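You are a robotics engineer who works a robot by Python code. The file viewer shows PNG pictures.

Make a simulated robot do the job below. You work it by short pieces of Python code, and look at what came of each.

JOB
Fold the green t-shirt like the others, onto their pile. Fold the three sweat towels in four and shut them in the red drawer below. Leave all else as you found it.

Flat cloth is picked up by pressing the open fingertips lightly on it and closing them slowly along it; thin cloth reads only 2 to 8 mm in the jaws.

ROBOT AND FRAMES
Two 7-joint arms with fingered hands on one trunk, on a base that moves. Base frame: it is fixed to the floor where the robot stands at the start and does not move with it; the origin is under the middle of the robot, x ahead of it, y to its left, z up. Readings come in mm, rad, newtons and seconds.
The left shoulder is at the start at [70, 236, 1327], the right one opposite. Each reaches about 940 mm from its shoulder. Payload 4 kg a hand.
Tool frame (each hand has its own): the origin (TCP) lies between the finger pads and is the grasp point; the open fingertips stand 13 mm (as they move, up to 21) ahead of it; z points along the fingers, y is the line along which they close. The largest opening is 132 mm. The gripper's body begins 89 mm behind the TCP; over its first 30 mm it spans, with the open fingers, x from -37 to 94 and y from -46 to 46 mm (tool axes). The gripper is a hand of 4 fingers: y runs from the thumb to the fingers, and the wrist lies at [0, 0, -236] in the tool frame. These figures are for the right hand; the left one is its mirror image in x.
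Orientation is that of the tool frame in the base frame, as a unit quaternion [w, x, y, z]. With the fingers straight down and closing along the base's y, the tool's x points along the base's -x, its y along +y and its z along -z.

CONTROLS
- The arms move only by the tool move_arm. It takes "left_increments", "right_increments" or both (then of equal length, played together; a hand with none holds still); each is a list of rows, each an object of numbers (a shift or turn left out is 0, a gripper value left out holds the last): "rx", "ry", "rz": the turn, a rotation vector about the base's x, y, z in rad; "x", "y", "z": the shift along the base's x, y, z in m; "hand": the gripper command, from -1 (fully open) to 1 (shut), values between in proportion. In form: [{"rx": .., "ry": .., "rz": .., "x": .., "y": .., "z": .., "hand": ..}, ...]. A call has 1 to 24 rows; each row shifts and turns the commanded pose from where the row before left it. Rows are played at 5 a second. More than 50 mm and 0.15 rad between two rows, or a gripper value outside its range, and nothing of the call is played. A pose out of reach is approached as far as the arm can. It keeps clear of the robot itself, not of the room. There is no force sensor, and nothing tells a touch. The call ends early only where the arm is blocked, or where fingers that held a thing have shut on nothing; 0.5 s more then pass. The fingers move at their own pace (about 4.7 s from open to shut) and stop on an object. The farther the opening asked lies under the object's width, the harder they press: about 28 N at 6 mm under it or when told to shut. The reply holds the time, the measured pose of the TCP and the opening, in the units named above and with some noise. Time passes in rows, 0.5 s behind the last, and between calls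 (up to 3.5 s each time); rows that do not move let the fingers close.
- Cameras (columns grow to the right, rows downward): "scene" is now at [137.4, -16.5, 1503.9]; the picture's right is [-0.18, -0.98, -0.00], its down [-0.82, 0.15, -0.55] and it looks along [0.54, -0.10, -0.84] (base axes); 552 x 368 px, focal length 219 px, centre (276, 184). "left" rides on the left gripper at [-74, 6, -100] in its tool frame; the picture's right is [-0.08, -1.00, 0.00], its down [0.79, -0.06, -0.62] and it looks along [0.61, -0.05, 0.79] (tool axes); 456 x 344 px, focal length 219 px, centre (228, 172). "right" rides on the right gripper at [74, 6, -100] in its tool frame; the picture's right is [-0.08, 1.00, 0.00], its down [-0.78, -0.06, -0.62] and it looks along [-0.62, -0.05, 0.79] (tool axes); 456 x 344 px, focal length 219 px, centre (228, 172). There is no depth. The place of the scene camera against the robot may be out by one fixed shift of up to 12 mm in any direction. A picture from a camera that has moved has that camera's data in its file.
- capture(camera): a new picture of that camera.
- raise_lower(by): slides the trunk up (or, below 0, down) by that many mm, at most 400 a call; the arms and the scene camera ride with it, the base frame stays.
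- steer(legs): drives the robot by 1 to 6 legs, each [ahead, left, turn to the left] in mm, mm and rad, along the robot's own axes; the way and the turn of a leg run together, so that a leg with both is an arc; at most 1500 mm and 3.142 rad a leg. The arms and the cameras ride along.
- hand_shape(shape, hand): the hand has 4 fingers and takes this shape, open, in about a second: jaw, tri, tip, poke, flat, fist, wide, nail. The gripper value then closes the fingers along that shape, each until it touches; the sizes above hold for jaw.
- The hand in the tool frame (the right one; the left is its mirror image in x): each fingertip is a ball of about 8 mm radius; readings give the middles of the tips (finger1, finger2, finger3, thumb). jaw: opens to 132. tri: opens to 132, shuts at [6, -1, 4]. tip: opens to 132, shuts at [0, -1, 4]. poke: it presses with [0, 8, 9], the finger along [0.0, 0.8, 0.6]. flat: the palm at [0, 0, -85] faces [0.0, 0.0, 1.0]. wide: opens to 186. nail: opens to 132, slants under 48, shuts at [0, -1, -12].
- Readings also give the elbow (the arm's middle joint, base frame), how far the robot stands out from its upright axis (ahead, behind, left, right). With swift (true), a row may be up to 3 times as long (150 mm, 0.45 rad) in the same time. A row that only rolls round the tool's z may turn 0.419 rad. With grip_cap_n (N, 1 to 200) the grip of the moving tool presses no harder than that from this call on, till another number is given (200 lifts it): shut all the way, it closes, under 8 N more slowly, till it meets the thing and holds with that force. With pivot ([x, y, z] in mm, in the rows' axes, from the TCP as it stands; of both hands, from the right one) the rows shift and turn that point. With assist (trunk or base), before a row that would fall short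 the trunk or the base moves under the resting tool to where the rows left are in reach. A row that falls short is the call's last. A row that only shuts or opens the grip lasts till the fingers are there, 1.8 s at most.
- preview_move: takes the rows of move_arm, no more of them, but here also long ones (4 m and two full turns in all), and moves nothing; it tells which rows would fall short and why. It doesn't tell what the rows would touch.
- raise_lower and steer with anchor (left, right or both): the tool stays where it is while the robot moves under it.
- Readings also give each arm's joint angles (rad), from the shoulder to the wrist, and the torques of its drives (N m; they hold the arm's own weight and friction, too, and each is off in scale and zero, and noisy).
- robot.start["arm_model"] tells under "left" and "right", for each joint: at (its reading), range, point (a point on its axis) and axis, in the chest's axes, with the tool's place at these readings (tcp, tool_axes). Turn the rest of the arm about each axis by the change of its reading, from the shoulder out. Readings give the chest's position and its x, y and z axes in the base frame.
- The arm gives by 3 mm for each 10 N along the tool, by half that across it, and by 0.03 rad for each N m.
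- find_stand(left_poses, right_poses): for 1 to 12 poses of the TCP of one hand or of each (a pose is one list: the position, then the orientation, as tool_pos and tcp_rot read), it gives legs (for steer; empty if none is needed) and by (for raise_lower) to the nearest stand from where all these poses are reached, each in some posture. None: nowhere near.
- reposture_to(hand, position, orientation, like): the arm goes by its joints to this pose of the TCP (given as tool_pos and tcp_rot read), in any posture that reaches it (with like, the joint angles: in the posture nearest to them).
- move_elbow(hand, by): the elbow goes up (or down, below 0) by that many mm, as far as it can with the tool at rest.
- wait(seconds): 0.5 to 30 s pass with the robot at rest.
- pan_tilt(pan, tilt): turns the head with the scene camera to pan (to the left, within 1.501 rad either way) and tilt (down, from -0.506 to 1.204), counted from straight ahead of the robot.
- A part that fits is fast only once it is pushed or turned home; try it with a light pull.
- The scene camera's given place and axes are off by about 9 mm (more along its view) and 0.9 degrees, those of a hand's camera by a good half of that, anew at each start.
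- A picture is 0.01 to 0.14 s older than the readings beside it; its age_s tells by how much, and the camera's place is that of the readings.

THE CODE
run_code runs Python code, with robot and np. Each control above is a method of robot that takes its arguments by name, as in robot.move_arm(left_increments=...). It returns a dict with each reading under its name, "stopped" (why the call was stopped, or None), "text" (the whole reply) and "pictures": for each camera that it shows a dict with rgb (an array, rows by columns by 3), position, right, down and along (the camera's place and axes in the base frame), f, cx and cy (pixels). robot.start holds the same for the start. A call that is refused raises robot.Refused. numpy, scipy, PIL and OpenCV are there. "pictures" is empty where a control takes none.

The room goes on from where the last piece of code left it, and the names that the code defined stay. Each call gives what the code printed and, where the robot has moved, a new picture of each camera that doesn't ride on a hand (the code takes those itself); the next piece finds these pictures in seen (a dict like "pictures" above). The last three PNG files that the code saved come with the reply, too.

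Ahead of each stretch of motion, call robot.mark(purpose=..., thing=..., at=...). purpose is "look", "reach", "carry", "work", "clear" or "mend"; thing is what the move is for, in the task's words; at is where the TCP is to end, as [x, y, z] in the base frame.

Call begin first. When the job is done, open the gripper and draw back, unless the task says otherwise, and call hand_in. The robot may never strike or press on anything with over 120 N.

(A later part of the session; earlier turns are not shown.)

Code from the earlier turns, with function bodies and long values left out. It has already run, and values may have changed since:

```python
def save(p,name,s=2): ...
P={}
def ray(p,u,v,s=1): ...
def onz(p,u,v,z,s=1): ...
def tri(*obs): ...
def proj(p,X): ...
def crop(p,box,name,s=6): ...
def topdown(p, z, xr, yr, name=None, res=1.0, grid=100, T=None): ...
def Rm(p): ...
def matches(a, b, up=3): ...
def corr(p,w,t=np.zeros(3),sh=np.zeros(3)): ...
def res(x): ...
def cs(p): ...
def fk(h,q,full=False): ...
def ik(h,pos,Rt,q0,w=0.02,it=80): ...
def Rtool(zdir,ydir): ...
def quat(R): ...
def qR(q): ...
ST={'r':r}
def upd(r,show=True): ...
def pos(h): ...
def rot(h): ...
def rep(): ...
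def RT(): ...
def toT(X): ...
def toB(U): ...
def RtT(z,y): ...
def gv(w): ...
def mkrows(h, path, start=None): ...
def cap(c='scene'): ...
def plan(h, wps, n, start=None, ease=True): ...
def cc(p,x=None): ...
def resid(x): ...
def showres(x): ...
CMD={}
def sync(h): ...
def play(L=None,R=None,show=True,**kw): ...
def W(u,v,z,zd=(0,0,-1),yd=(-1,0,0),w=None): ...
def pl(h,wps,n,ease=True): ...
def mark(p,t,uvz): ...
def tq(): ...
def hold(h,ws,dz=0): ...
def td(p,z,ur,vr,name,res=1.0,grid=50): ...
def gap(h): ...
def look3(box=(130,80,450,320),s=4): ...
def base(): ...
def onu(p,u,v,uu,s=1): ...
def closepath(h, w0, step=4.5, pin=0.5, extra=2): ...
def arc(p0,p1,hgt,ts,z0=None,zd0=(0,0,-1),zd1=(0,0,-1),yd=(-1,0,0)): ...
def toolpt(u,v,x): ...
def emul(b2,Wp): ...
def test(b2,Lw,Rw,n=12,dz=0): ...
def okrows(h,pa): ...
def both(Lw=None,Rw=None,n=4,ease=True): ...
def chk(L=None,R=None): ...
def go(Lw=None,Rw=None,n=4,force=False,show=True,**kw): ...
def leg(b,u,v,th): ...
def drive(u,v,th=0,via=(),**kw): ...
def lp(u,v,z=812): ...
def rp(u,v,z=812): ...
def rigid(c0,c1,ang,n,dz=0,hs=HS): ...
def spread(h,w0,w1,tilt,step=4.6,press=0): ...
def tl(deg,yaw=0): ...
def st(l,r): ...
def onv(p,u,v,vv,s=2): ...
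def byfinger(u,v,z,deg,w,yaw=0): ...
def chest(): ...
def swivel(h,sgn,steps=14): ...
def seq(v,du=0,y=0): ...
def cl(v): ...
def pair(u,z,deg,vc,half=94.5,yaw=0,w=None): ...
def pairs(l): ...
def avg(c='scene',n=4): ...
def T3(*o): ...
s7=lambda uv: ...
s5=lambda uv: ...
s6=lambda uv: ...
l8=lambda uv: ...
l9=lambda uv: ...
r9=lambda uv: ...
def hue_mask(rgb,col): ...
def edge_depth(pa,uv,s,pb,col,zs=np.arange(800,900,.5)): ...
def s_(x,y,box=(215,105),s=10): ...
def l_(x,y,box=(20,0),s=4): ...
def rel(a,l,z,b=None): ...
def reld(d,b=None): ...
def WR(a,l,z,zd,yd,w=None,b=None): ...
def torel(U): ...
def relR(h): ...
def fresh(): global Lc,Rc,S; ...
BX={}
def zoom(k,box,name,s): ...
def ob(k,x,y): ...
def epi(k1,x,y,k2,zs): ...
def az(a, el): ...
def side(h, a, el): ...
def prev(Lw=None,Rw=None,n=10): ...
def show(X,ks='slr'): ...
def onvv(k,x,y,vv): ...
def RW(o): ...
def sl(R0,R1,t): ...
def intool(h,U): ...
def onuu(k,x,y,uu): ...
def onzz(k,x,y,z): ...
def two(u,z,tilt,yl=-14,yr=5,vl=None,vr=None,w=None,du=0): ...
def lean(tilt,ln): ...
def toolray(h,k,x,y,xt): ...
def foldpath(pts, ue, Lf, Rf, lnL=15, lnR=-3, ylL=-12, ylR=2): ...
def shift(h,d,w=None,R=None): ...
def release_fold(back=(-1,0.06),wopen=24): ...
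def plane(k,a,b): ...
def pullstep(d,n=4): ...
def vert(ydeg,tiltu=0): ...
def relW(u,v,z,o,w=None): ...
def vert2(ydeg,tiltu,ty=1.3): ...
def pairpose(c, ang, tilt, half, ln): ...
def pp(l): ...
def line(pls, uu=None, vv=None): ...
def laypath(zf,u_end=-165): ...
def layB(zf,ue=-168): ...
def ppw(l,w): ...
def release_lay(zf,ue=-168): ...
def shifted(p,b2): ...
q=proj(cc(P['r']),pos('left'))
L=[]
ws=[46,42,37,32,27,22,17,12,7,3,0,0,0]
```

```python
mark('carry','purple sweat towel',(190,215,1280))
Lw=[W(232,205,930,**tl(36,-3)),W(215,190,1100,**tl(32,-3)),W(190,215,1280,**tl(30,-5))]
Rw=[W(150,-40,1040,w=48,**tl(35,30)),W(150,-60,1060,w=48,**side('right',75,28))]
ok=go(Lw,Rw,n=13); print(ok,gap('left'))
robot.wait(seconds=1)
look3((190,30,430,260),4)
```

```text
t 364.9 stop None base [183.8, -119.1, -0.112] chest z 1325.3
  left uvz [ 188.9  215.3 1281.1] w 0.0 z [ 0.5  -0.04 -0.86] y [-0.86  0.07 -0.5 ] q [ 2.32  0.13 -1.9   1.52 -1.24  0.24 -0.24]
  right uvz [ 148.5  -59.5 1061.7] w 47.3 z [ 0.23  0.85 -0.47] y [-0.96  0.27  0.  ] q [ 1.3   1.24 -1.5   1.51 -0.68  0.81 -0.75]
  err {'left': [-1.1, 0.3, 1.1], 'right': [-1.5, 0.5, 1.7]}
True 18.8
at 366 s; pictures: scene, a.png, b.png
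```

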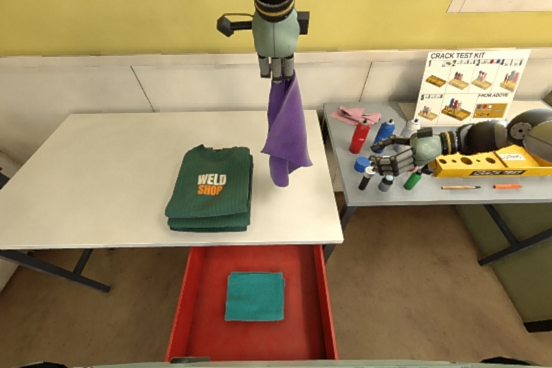

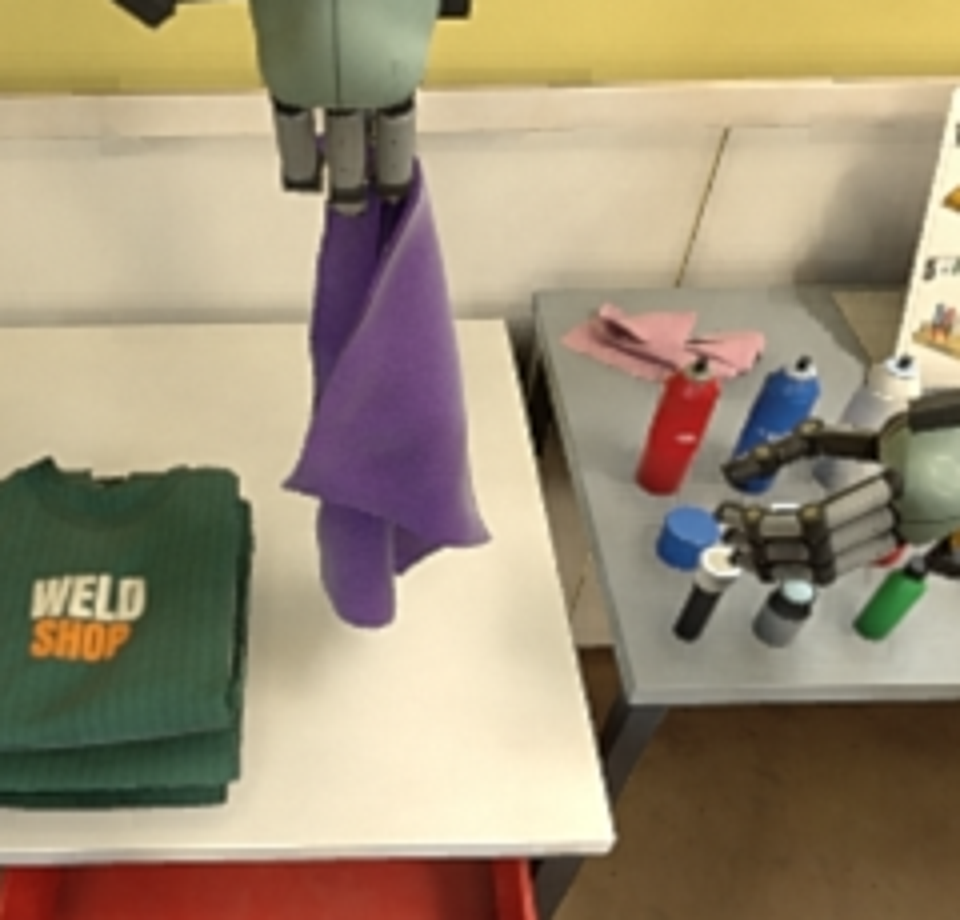

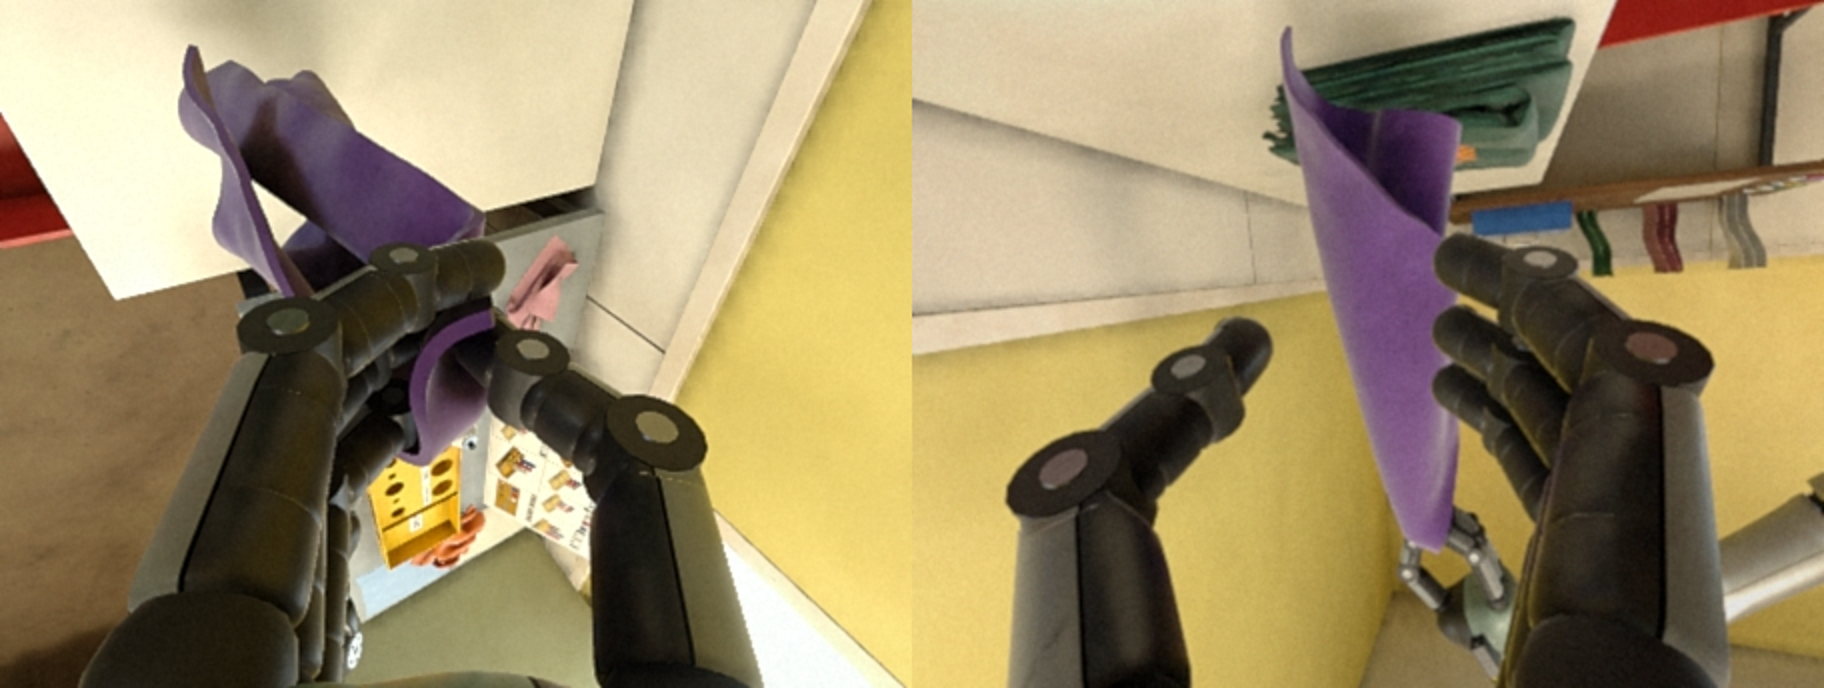

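```python
fresh()
zoom('s',(245,55,330,195),'a.png',7)
zoom('l',(70,10,260,170),'c.png',5)
zoom('r',(170,0,300,290),'d.png',4)
```

```text
at 370 s; pictures: a.png, c.png, d.png
```

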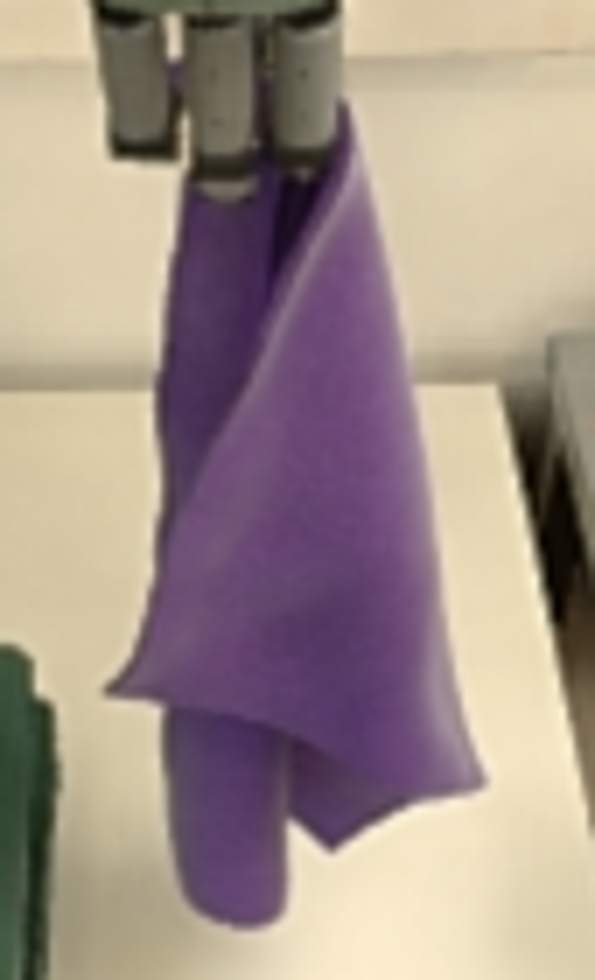

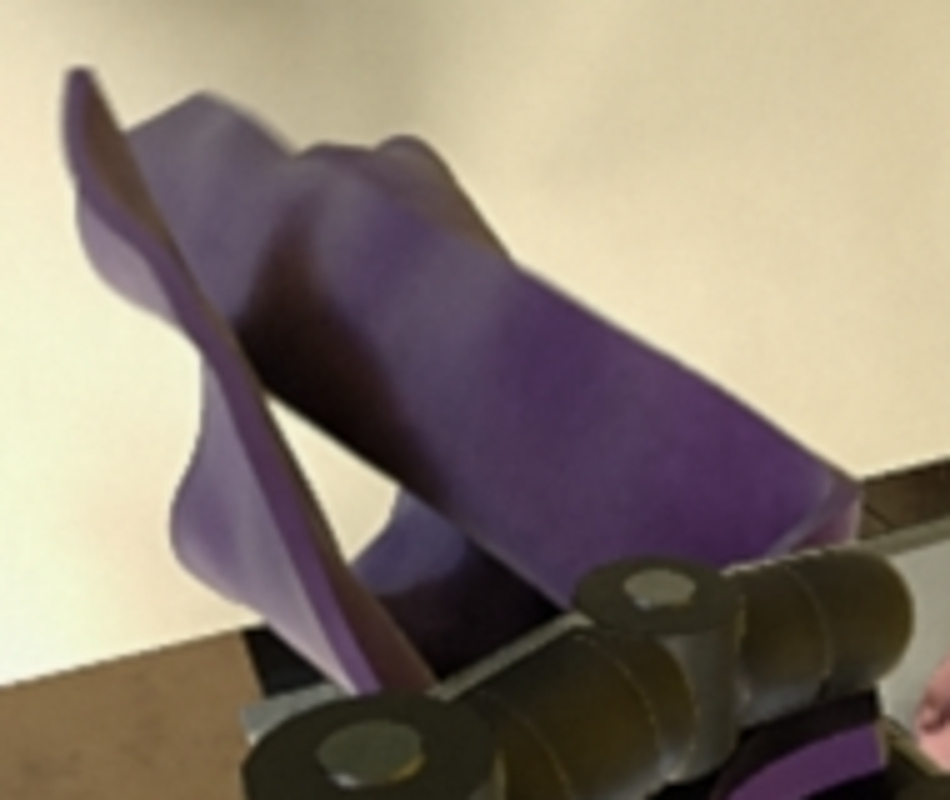

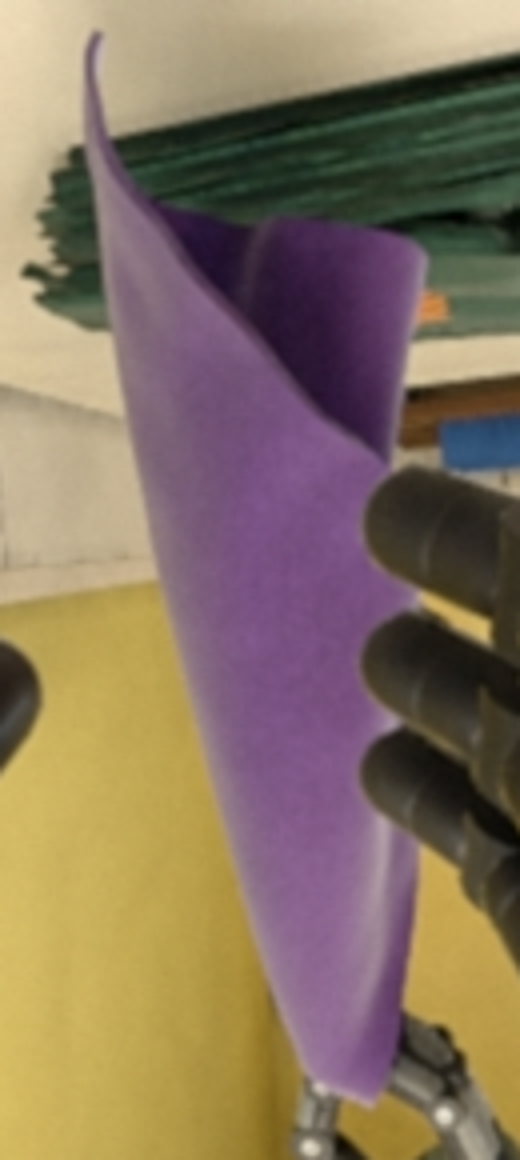

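```python
print('tip',T3(ob('s',104,690),ob('l',80,70)))
print('diag',T3(ob('s',335,853),ob('r',98,34)))
print('right fold',T3(ob('s',486,783),ob('r',392,468)))
print('low fold',T3(ob('s',245,927),ob('r',428,255)),T3(ob('s',245,927),ob('l',205,92)))
print('edge');epi('l',210,350,'s',[1050,1100,1150,1200])
print('bottom edge');epi('l',175,530,'s',[990,1010,1030,1050])
```

```text
tip (array([ 144.,  268., 1082.]), [2.3, 2.3])
diag (array([250., 161., 847.]), [0.2, 0.2])
right fold (array([ 144.,  112., 1019.]), [2.6, 2.6])
low fold (array([137., 214., 929.]), [1.6, 1.6]) (array([188., 223., 858.]), [10.2, 10.2])
edge
   [ 153.  204. 1050.] s [271. 726.]
   [ 151.  219. 1100.] s [235. 641.]
   [ 148.  233. 1150.] s [194. 543.]
   [ 146.  248. 1200.] s [147. 430.]
bottom edge
   [129. 135. 990.] s [429. 860.]
   [ 130.  143. 1010.] s [413. 829.]
   [ 130.  152. 1030.] s [396. 798.]
   [ 131.  161. 1050.] s [379. 765.]
at 370 s; pictures: none, as the robot has not moved
```

```python
mark('reach','purple sweat towel, second corner',(160,150,1060))
Lw=[W(195,210,1265,(0.35,-0.15,-0.92),az(235,0)),W(200,205,1255,(0.22,-0.18,-0.96),az(298,0))]
Rw=[W(55,40,1095,w=48,**side('right',42,24))]
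ok=go(Lw,Rw,n=16); print(ok,gap('left'))
robot.wait(seconds=1)
fresh()
zoom('s',(240,55,370,205),'a.png',7)
zoom('l',(60,0,400,260),'c.png',3)
zoom('r',(130,0,330,300),'d.png',4)
```

```text
t 374.3 stop None base [183.8, -119.1, -0.112] chest z 1325.4
  left uvz [ 199.2  205.8 1255.8] w 0.0 z [ 0.22 -0.18 -0.96] y [ 0.43 -0.87  0.26] q [ 2.2   0.09 -1.92  1.2  -1.25  0.56  1.66]
  right uvz [  53.6   40.8 1096.5] w 47.3 z [ 0.68  0.61 -0.41] y [-0.67  0.75 -0.  ] q [ 1.03  1.57 -1.48  2.43 -0.08 -0.2  -0.28]
  err {'left': [-0.8, 0.8, 0.8], 'right': [-1.4, 0.8, 1.5]}
True 17.6
at 376 s; pictures: scene, a.png, c.png, d.png
```

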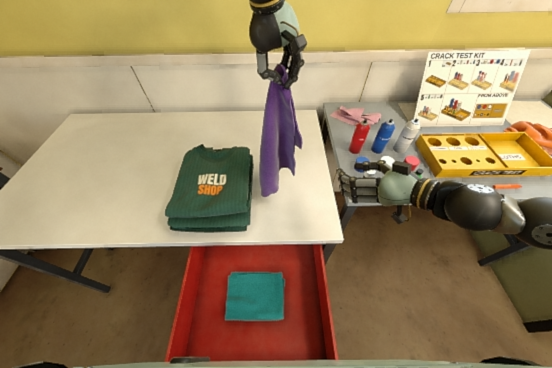

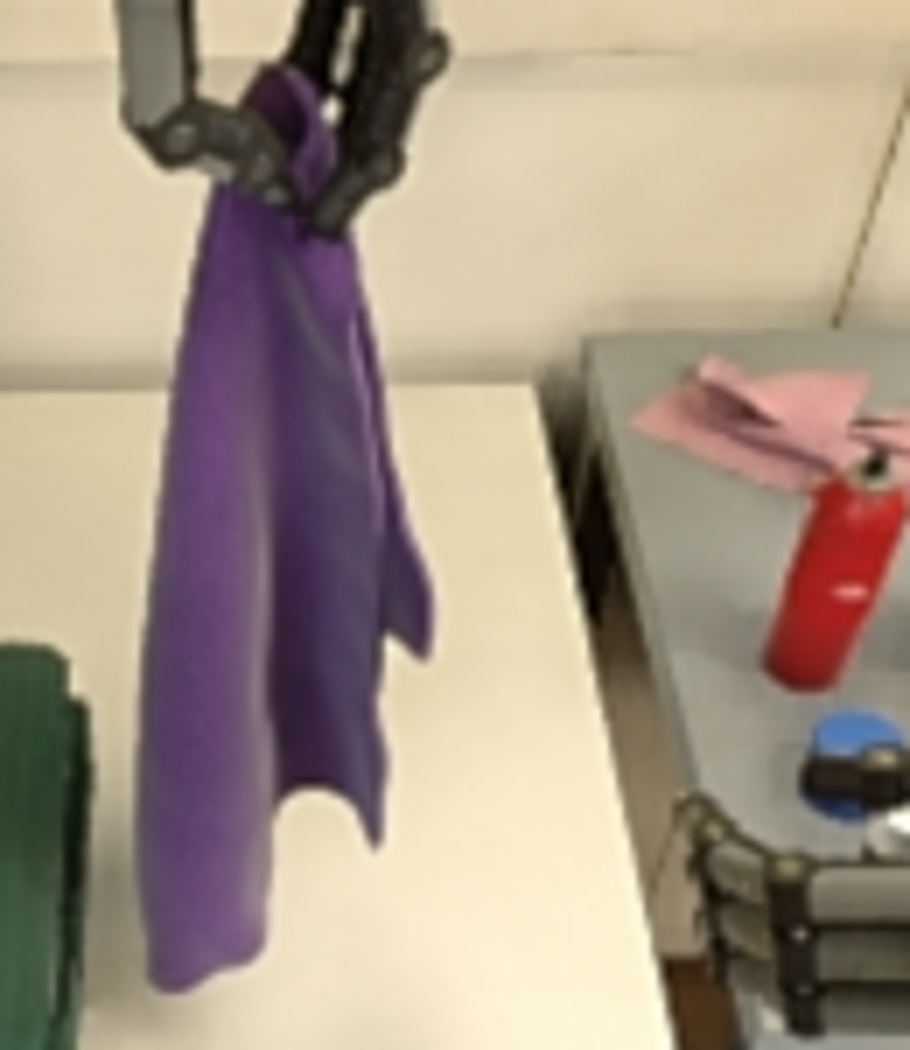

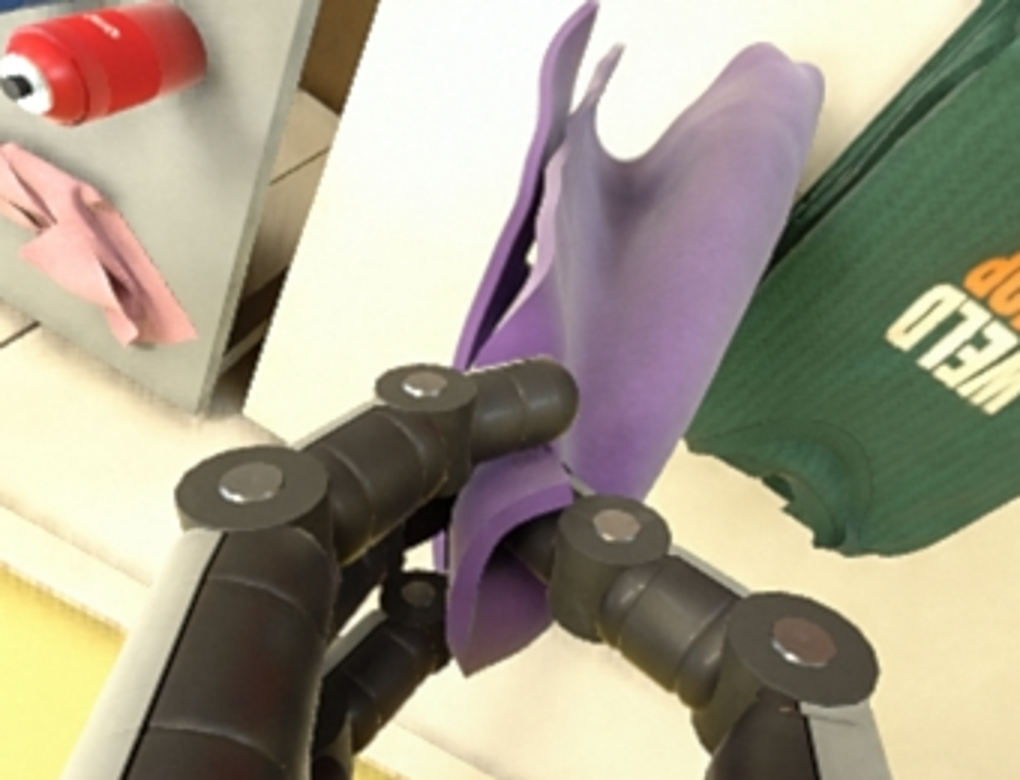

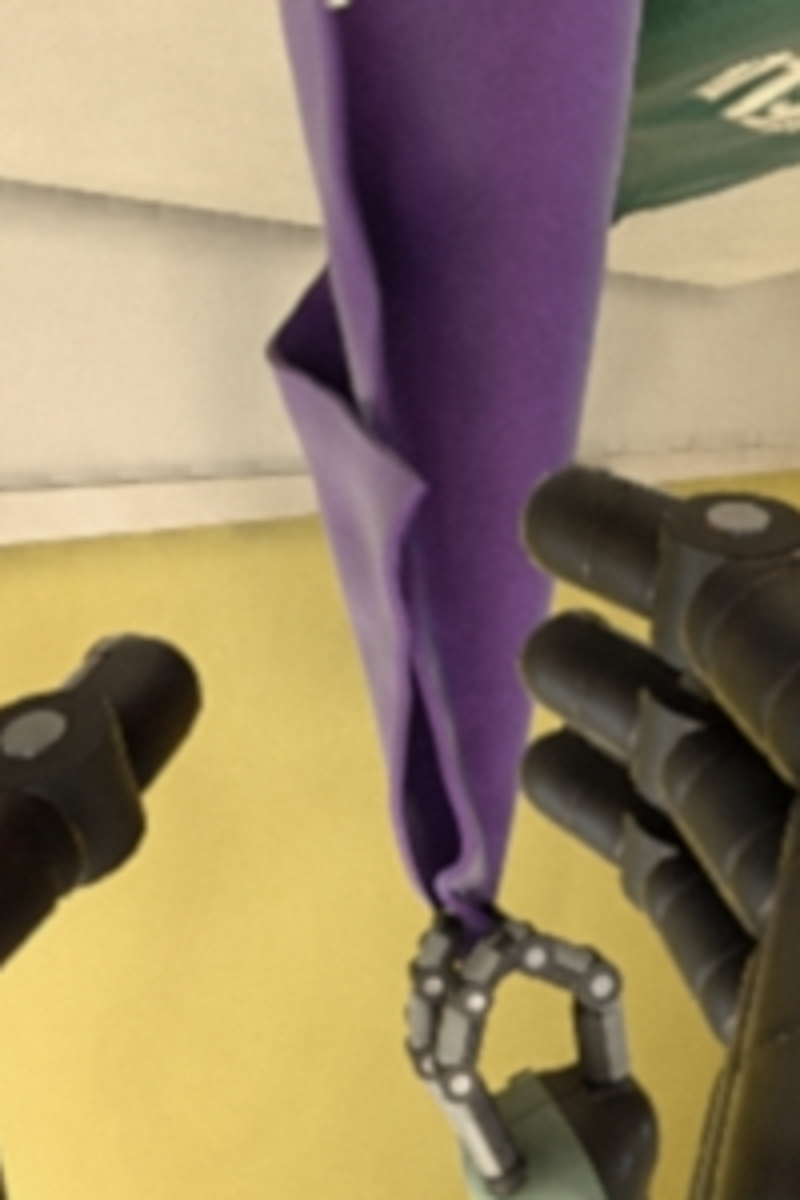

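```python
print('tip',T3(ob('s',427,662),ob('r',425,487)),T3(ob('l',592,0),ob('r',425,487)))
print('long corner',T3(ob('s',375,850),ob('l',618,46)))
def best(k1,x,y,k2,curve,zs):
    # point on ray of k1 whose projection in k2 lies on polyline 'curve'
    p,a,b,_=ob(k1,x,y); o_,d_=ray(p,a,b); box,s=BX[k2]; C=np.array(curve,float)
    C=np.vstack([C[i]+(C[i+1]-C[i])*t for i in range(len(C)-1) for t in np.linspace(0,1,30)])
    ts=np.arange(*zs,1.); q=np.array([(proj(cc(P[k2]),o_+t*d_)-box[:2]+.5)*s-.5 for t in ts])
    D=np.linalg.norm(q[:,None]-C[None],axis=2).min(1); i=D.argmin(); return toT(o_+ts[i]*d_).round(0),round(D[i],1)
edgeL=[(592,0),(550,70),(552,130),(530,200),(490,290),(462,360)]
for xy in ((405,560),(405,640),(398,750)): print('top edge',best('r',*xy,'l',edgeL,(120,400)))
edge2=[(618,46),(575,110),(558,170),(555,260),(560,350)]
for xy in ((340,100),(378,290),(380,420),(425,660),(470,850)): print('side edge',best('r',*xy,'l',edge2,(120,400)))
for xy in ((352,405),(272,355)): print('bottom edge'); epi('r',*xy,'s',[1000,1015,1030,1045])
```

```text
tip (array([ 167.,  156., 1068.]), [2.6, 2.6]) (array([ 163.,  154., 1067.]), [0.1, 0.1])
long corner (array([200., 164., 910.]), [1.4, 1.4])
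top edge (array([ 176.,  156., 1090.]), np.float64(1.3))
top edge (array([ 195.,  170., 1121.]), np.float64(0.4))
top edge (array([ 214.,  179., 1169.]), np.float64(1.4))
side edge (array([202., 163., 946.]), np.float64(0.9))
side edge (array([ 193.,  166., 1004.]), np.float64(1.2))
side edge (array([ 198.,  167., 1044.]), np.float64(1.0))
side edge (array([ 193.,  177., 1129.]), np.float64(0.5))
side edge (array([ 195.,  197., 1212.]), np.float64(16.0))
bottom edge
   [ 607.  482. 1000.] s [-168.  257.]
   [ 450.  357. 1015.] s [ 10. 383.]
   [ 292.  231. 1030.] s [240. 545.]
   [ 134.  105. 1045.] s [549. 764.]
bottom edge
   [ 351.  229. 1000.] s [244. 516.]
   [ 256.  165. 1015.] s [381. 618.]
   [ 160.  100. 1030.] s [546. 742.]
   [  65.   36. 1045.] s [752. 896.]
at 376 s; pictures: none, as the robot has not moved
```

```python
o=side('right',21,22); cp=np.array([188,161,1075.]); pf=cp-18*o['yd']-4*o['zd']
ok=go(None,[W(*(pf-55*o['zd']),w=40,**o)],n=7)
fresh()
zoom('s',(240,55,370,205),'a.png',7)
zoom('l',(160,0,360,200),'c.png',4)
zoom('r',(130,0,330,300),'d.png',4)
```

```text
t 379.5 stop None base [183.8, -119.1, -0.112] chest z 1325.9
  left uvz [ 199.4  206.  1255.8] w 0.0 z [ 0.22 -0.18 -0.96] y [ 0.42 -0.87  0.26] q [ 2.2   0.09 -1.92  1.21 -1.25  0.56  1.66]
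  right uvz [ 142.4  125.9 1098.8] w 40.0 z [ 0.87  0.33 -0.38] y [-0.36  0.93  0.  ] q [ 1.07  1.04 -1.49  2.33  0.02 -0.96 -0.21]
  err {'right': [-0.9, 1.3, 1.7]}
at 380 s; pictures: scene, a.png, c.png, d.png
```

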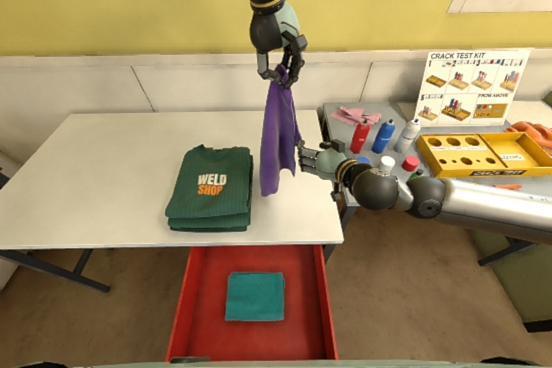

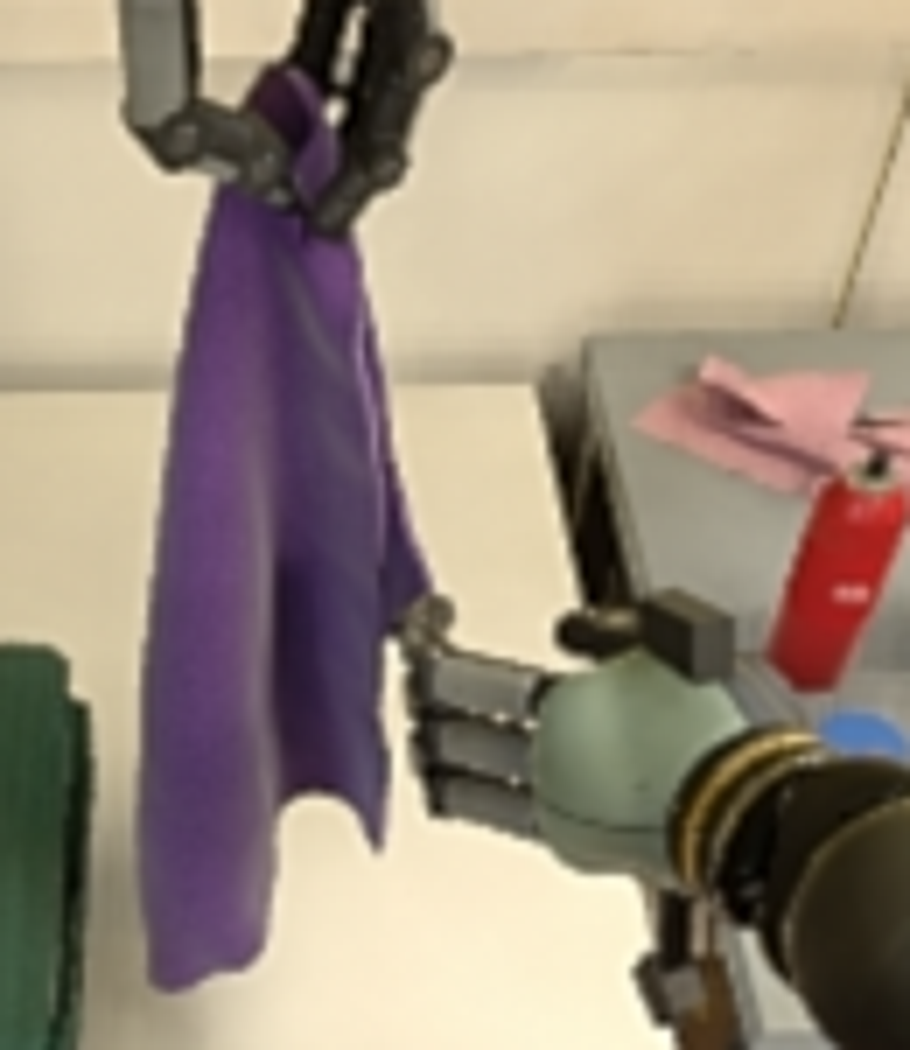

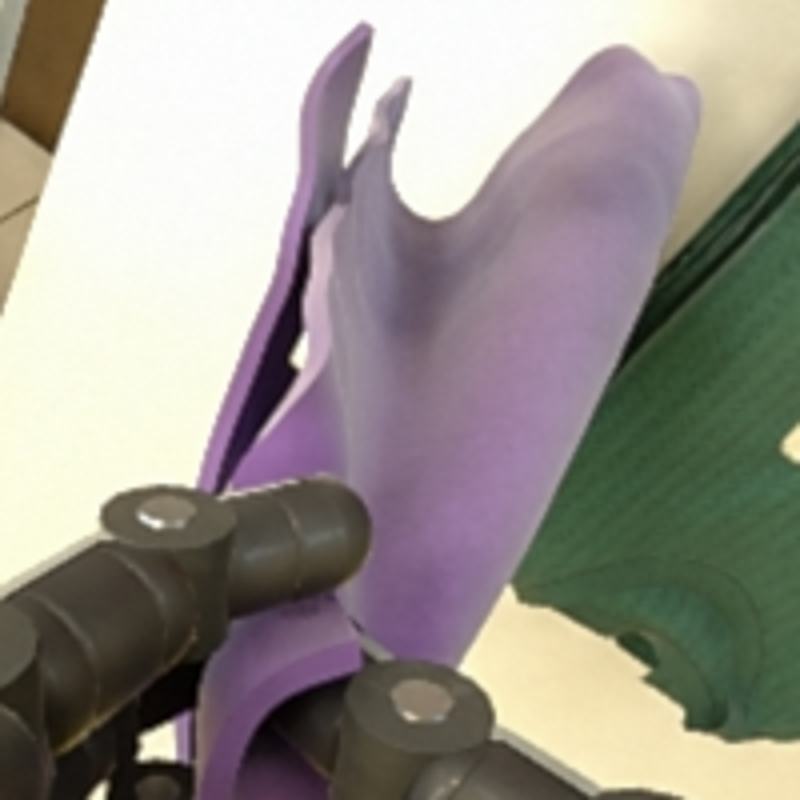

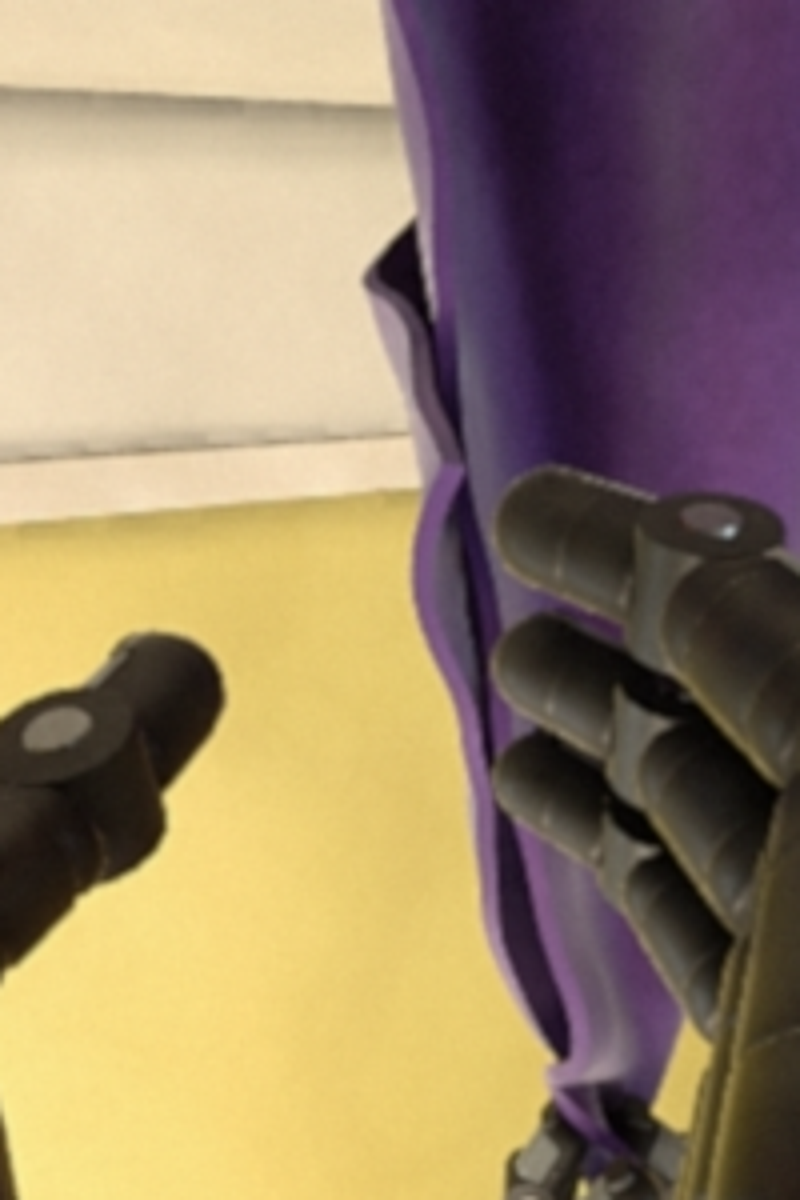

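```python
K,e=T3(ob('l',366,25),ob('r',455,466)); print('tip',K,e,intool('right',K))
eL=[(366,25),(312,85),(308,170),(285,270),(240,380),(205,490)]
for xy in ((425,580),(465,700),(485,800)): X,e=best('r',*xy,'l',eL,(90,300)); print('top edge',X,e,intool('right',X))
e2=[(405,78),(372,135),(335,210),(330,300),(335,400)]
for xy in ((450,330),(475,500),(500,640)): X,e=best('r',*xy,'l',e2,(90,300)); print('other edge',X,e,intool('right',X))
print(intool('right',cp))
```

```text
tip [ 170.  152. 1065.] [0.5, 0.5] [18. 15. 45.]
top edge [ 192.  154. 1088.] 0.7 [-11.   9.  56.]
top edge [ 192.  162. 1115.] 1.2 [-37.  16.  49.]
top edge [ 179.  159. 1132.] 1.1 [-48.  18.  30.]
other edge [ 266.  195. 1032.] 0.4 [  9.  21. 155.]
other edge [ 235.  186. 1076.] 0.2 [-19.  23. 109.]
other edge [ 214.  181. 1108.] 0.7 [-41.  26.  77.]
[ 1. 17. 60.]
at 380 s; pictures: none, as the robot has not moved
```

```python
p,R0=CMD['right']
play(None,pl('right',[(p+R0@np.array([-1,-2,30]),R0,40),(p+R0@np.array([-1,-4,64]),R0,40)],4),show=False)
play(None,closepath('right',40,pin=-0.42))
print(gap('left'),gap('right'))
fresh()
zoom('l',(160,0,360,200),'c.png',4)
zoom('r',(130,0,330,300),'d.png',4)
```

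```text
t 383.9 stop None base [183.8, -119.1, -0.112] chest z 1324.8
  left uvz [ 199.3  205.9 1255.7] w 0.0 z [ 0.22 -0.18 -0.96] y [ 0.42 -0.87  0.26] q [ 2.2   0.09 -1.92  1.2  -1.25  0.56  1.66]
  right uvz [ 193.8  156.5 1076.3] w 3.4 z [ 0.87  0.33 -0.38] y [-0.36  0.93  0.  ] q [ 1.09  0.88 -1.5   2.13  0.01 -0.91 -0.2 ]
  err {'right': [-1.5, 0.5, 2.2]}
17.6 19.0
at 384 s; pictures: scene, c.png, d.png
```

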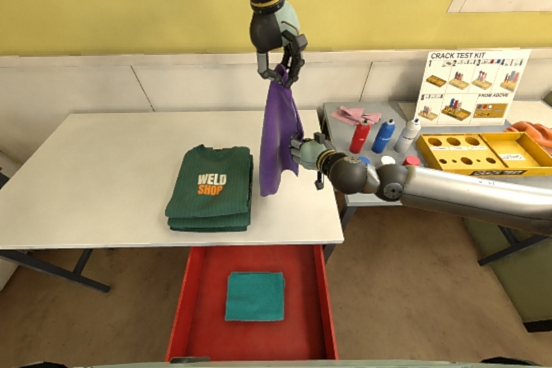

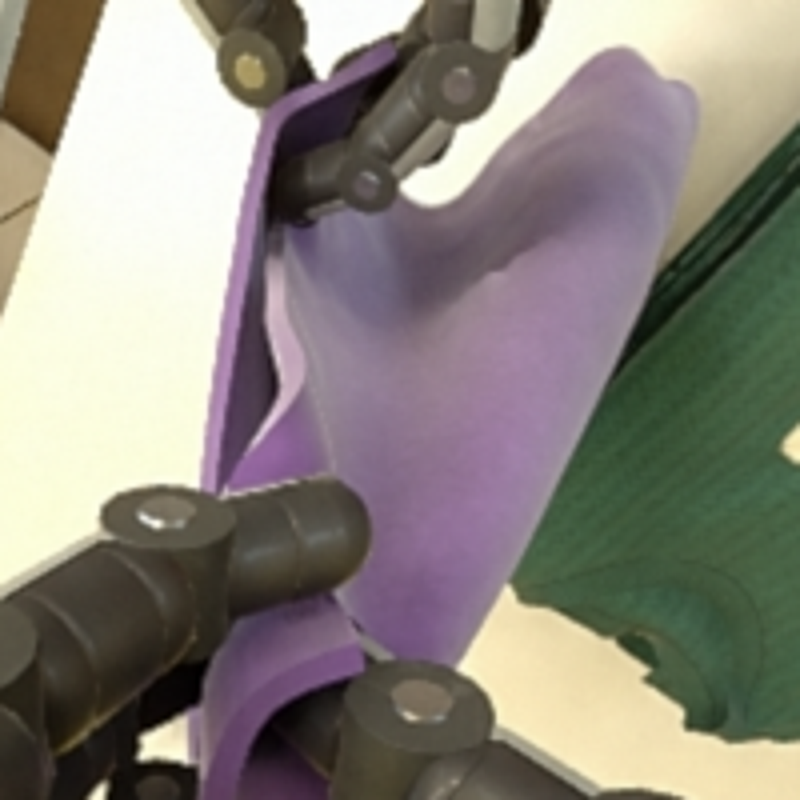

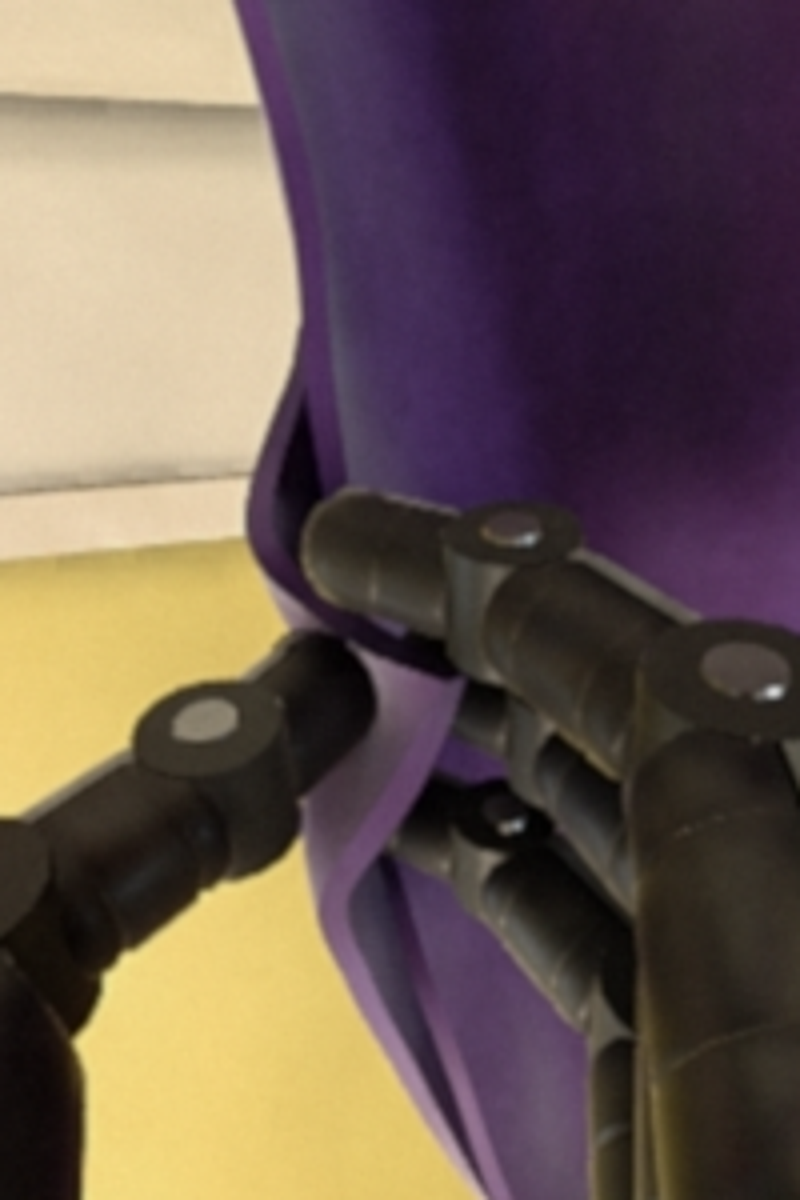

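```python
mark('work','purple sweat towel, spread it',(130,85,1275))
pL0=toT(CMD['left'][0]); pR0=toT(CMD['right'][0]); d0=pR0-pL0; r0=np.linalg.norm(d0)
RL1=RW(lean(28,4)); RR1=RW(lean(28,-4)); Lw=[];Rw=[]
for t in (0.25,0.5,0.75,1):
    pl_=pL0+t*(np.array([130,295,1275])-pL0)
    a=np.radians(15+t*75); r_=r0+t*t*(208-r0); d=np.array([d0[0]*(1-t),-np.sin(a)*r_,-np.cos(a)*r_])
    Lw.append((toB(pl_),sl(CMD['left'][1],RL1,t),None)); Rw.append((toB(pl_+d),sl(CMD['right'][1],RR1,t),None))
ok=go(Lw,Rw,n=16); print(ok,gap('left'),gap('right'))
robot.wait(seconds=0.5)
look3((170,30,430,250),4)
```

```text
t 388.5 stop None base [183.8, -119.1, -0.112] chest z 1326.2
  left uvz [ 129.3  295.6 1276.4] w 0.0 z [ 0.47 -0.07 -0.88] y [-0.88  0.   -0.47] q [ 2.58  0.34 -2.13  1.92 -0.99  0.34 -0.03]
  right uvz [ 128.4   87.5 1277. ] w 0.3 z [ 0.47  0.07 -0.88] y [-0.88  0.   -0.47] q [ 2.31  0.64 -1.78  1.95 -1.38  0.18 -0.26]
  err {'left': [-0.7, 0.6, 1.4], 'right': [-1.6, 0.5, 2.0]}
True 18.4 17.7
at 389 s; pictures: scene, a.png, b.png
```

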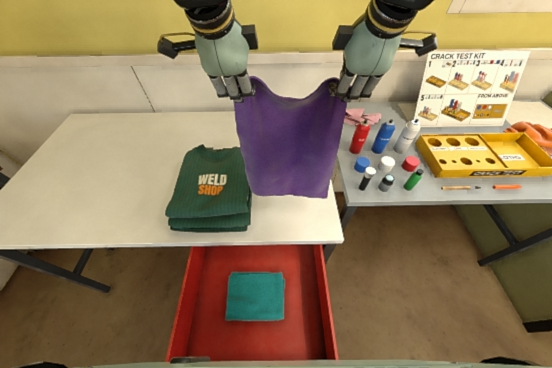

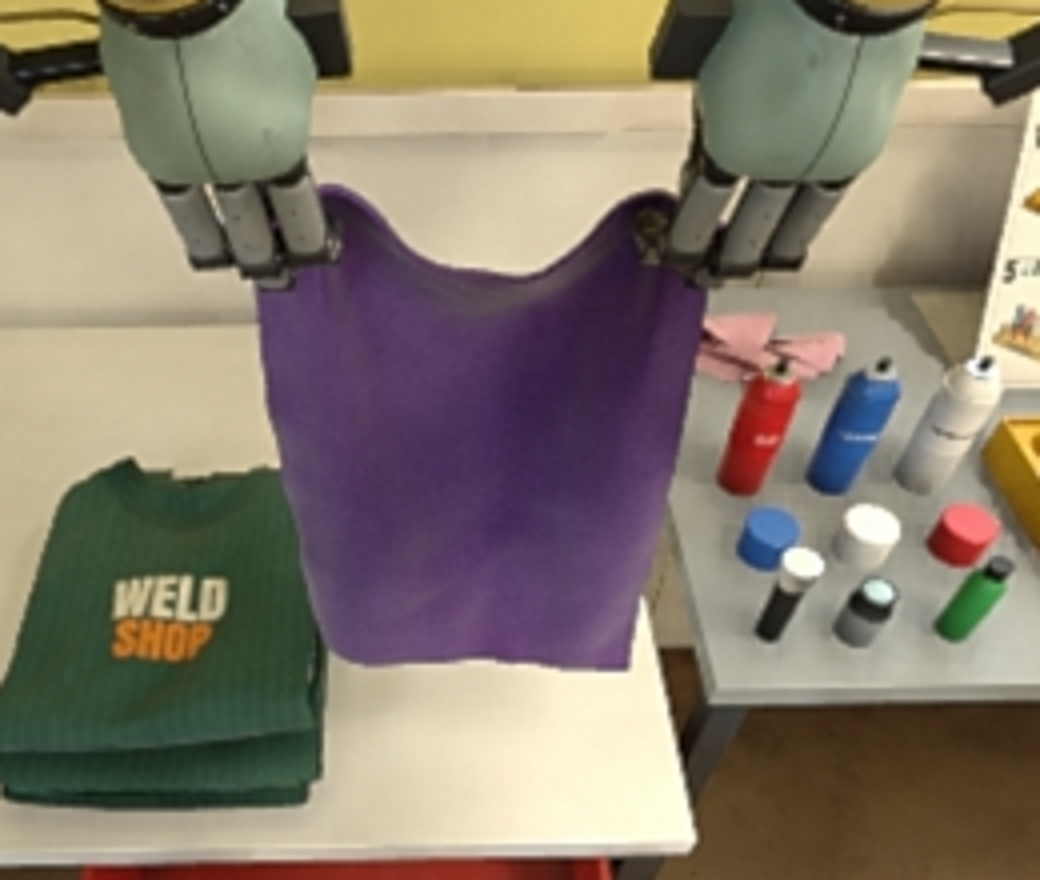

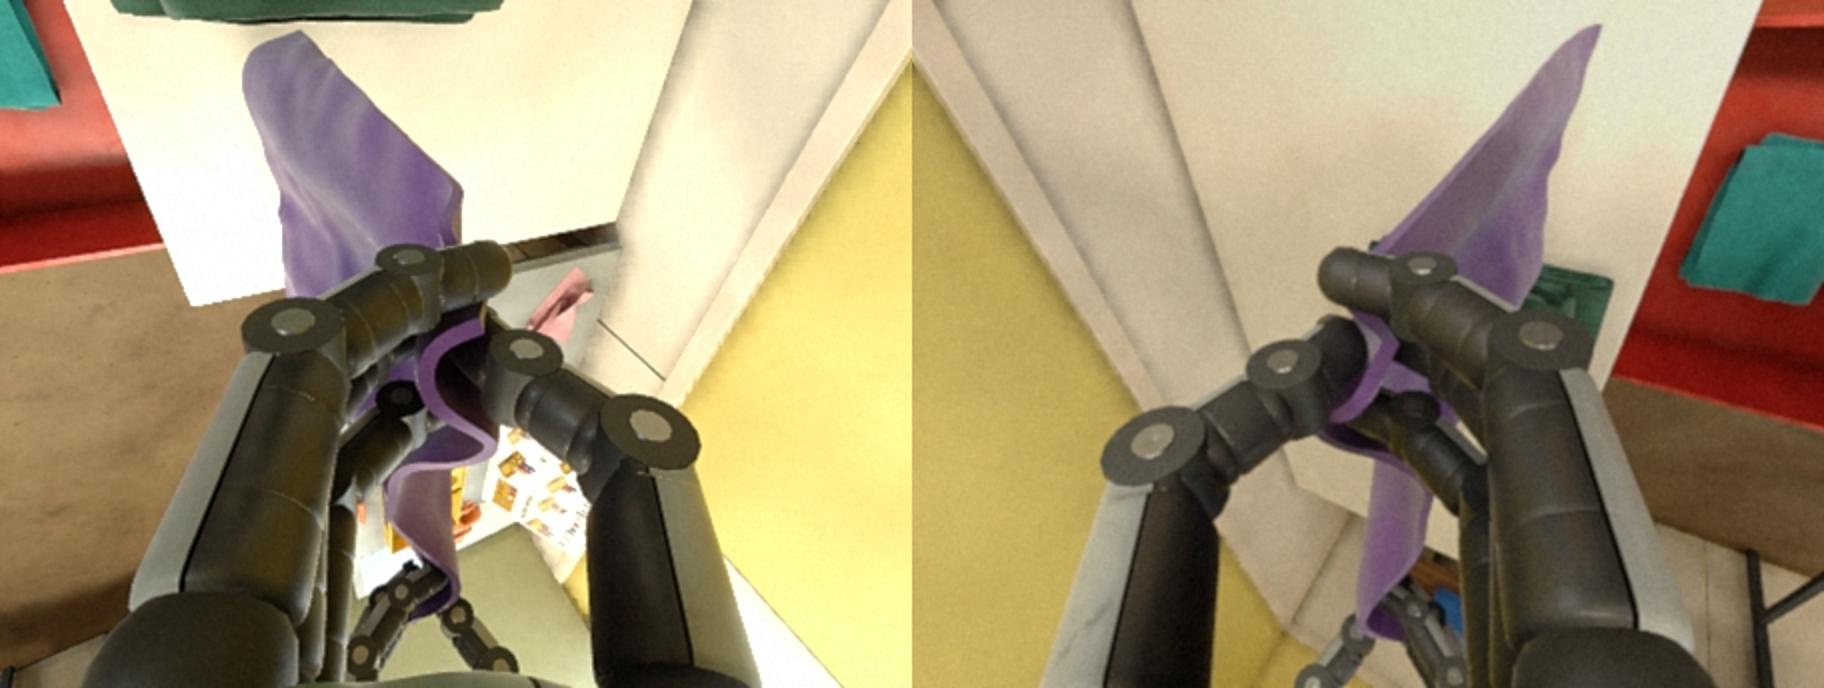

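```python
BX['s']=((170,30),4); BX['l']=((0,0),2); BX['r']=((-456,0),2)
BR,e=T3(ob('s',628,668),ob('r',1600,25)); print('BR',BR,e)
epi('l',300,32,'s',[900,920,940,960]); epi('l',245,70,'s',[900,920,940,960])
top=[(275,215),(325,186),(370,205),(410,255),(470,270),(530,276),(580,250),(620,205),(650,190),(700,215)]
eR=[(1360,320),(1392,348),(1345,412),(1322,432),(1360,447),(1410,470),(1425,510),(1415,560),(1375,600),(1362,625)]
eL=[(482,325),(430,355),(428,395),(492,440),(470,462),(405,470),(387,490),(410,530),(455,570),(450,600)]
pts=[]
for xy in top[1:-1]:
    X,e=best('s',*xy,'l',eL,(380,560)); X2,e2=best('s',*xy,'r',eR,(380,560)); print(xy,X,e,X2,e2)
```

```text
BR [114.  59. 905.] [1.1, 1.1]
   [171. 313. 900.] s [327. 622.]
   [167. 316. 920.] s [321. 611.]
   [163. 319. 940.] s [315. 601.]
   [159. 322. 960.] s [308. 589.]
   [121. 286. 900.] s [356. 668.]
   [120. 291. 920.] s [349. 657.]
   [118. 295. 940.] s [342. 644.]
   [116. 299. 960.] s [334. 632.]
(325, 186) [ 101.  270. 1317.] 1.4 [ 136.  274. 1300.] 6.2
(370, 205) [ 140.  253. 1288.] 0.9 [ 129.  252. 1294.] 0.3
(410, 255) [ 115.  233. 1275.] 0.7 [ 117.  233. 1274.] 1.2
(470, 270) [ 127.  202. 1260.] 0.4 [ 112.  203. 1268.] 0.1
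(530, 276) [ 177.  164. 1225.] 0.4 [ 118.  172. 1261.] 0.5
(580, 250) [ 126.  147. 1270.] 1.0 [ 126.  147. 1270.] 0.5
(620, 205) [ 136.  128. 1289.] 0.5 [ 101.  136. 1307.] 0.9
(650, 190) [ 134.  115. 1297.] 8.0 [ 100.  124. 1314.] 1.1
at 389 s; pictures: none, as the robot has not moved
```

```python
mark('carry','purple sweat towel',(330,900,1295))
ok=go([W(115,355,1298,**lean(30,5))],[W(115,108,1298,**lean(30,-5))],n=4)
print(gap('left'),gap('right'))
if ok: drive(-200,900,0,via=[(-440,740,0)])
robot.wait(seconds=0.5)
look3((150,20,410,280),4)
```

```text
t 390.4 stop None base [183.7, -119.0, -0.112] chest z 1325.0
  left uvz [ 113.7  356.5 1299.2] w 0.0 z [ 0.5  -0.09 -0.86] y [-0.87  0.   -0.5 ] q [ 2.61  0.56 -2.08  2.02 -1.1   0.31 -0.14]
  right uvz [ 113.1  111.8 1300.3] w 0.0 z [ 0.5   0.09 -0.86] y [-0.87  0.   -0.5 ] q [ 2.45  0.59 -1.86  1.99 -1.28  0.25 -0.17]
  err {'left': [-1.3, 1.5, 1.2], 'right': [-1.9, 3.8, 2.3]}
18.4 17.7
t 395.7 stop None base [496.3, 521.0, -0.116] chest z 1324.9
  left uvz [ 353.7 1024.6 1299. ] w 0.0 z [ 0.49 -0.09 -0.86] y [-0.87  0.01 -0.5 ] q [ 2.61  0.56 -2.08  2.02 -1.1   0.31 -0.14]
  right uvz [ 353.2  779.8 1299.6] w 0.0 z [ 0.5   0.08 -0.86] y [-0.87  0.   -0.5 ] q [ 2.45  0.6  -1.86  1.99 -1.28  0.25 -0.17]
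  base uv [-200.003  903.405   -0.005]
at 396 s; pictures: scene, a.png, b.png
```

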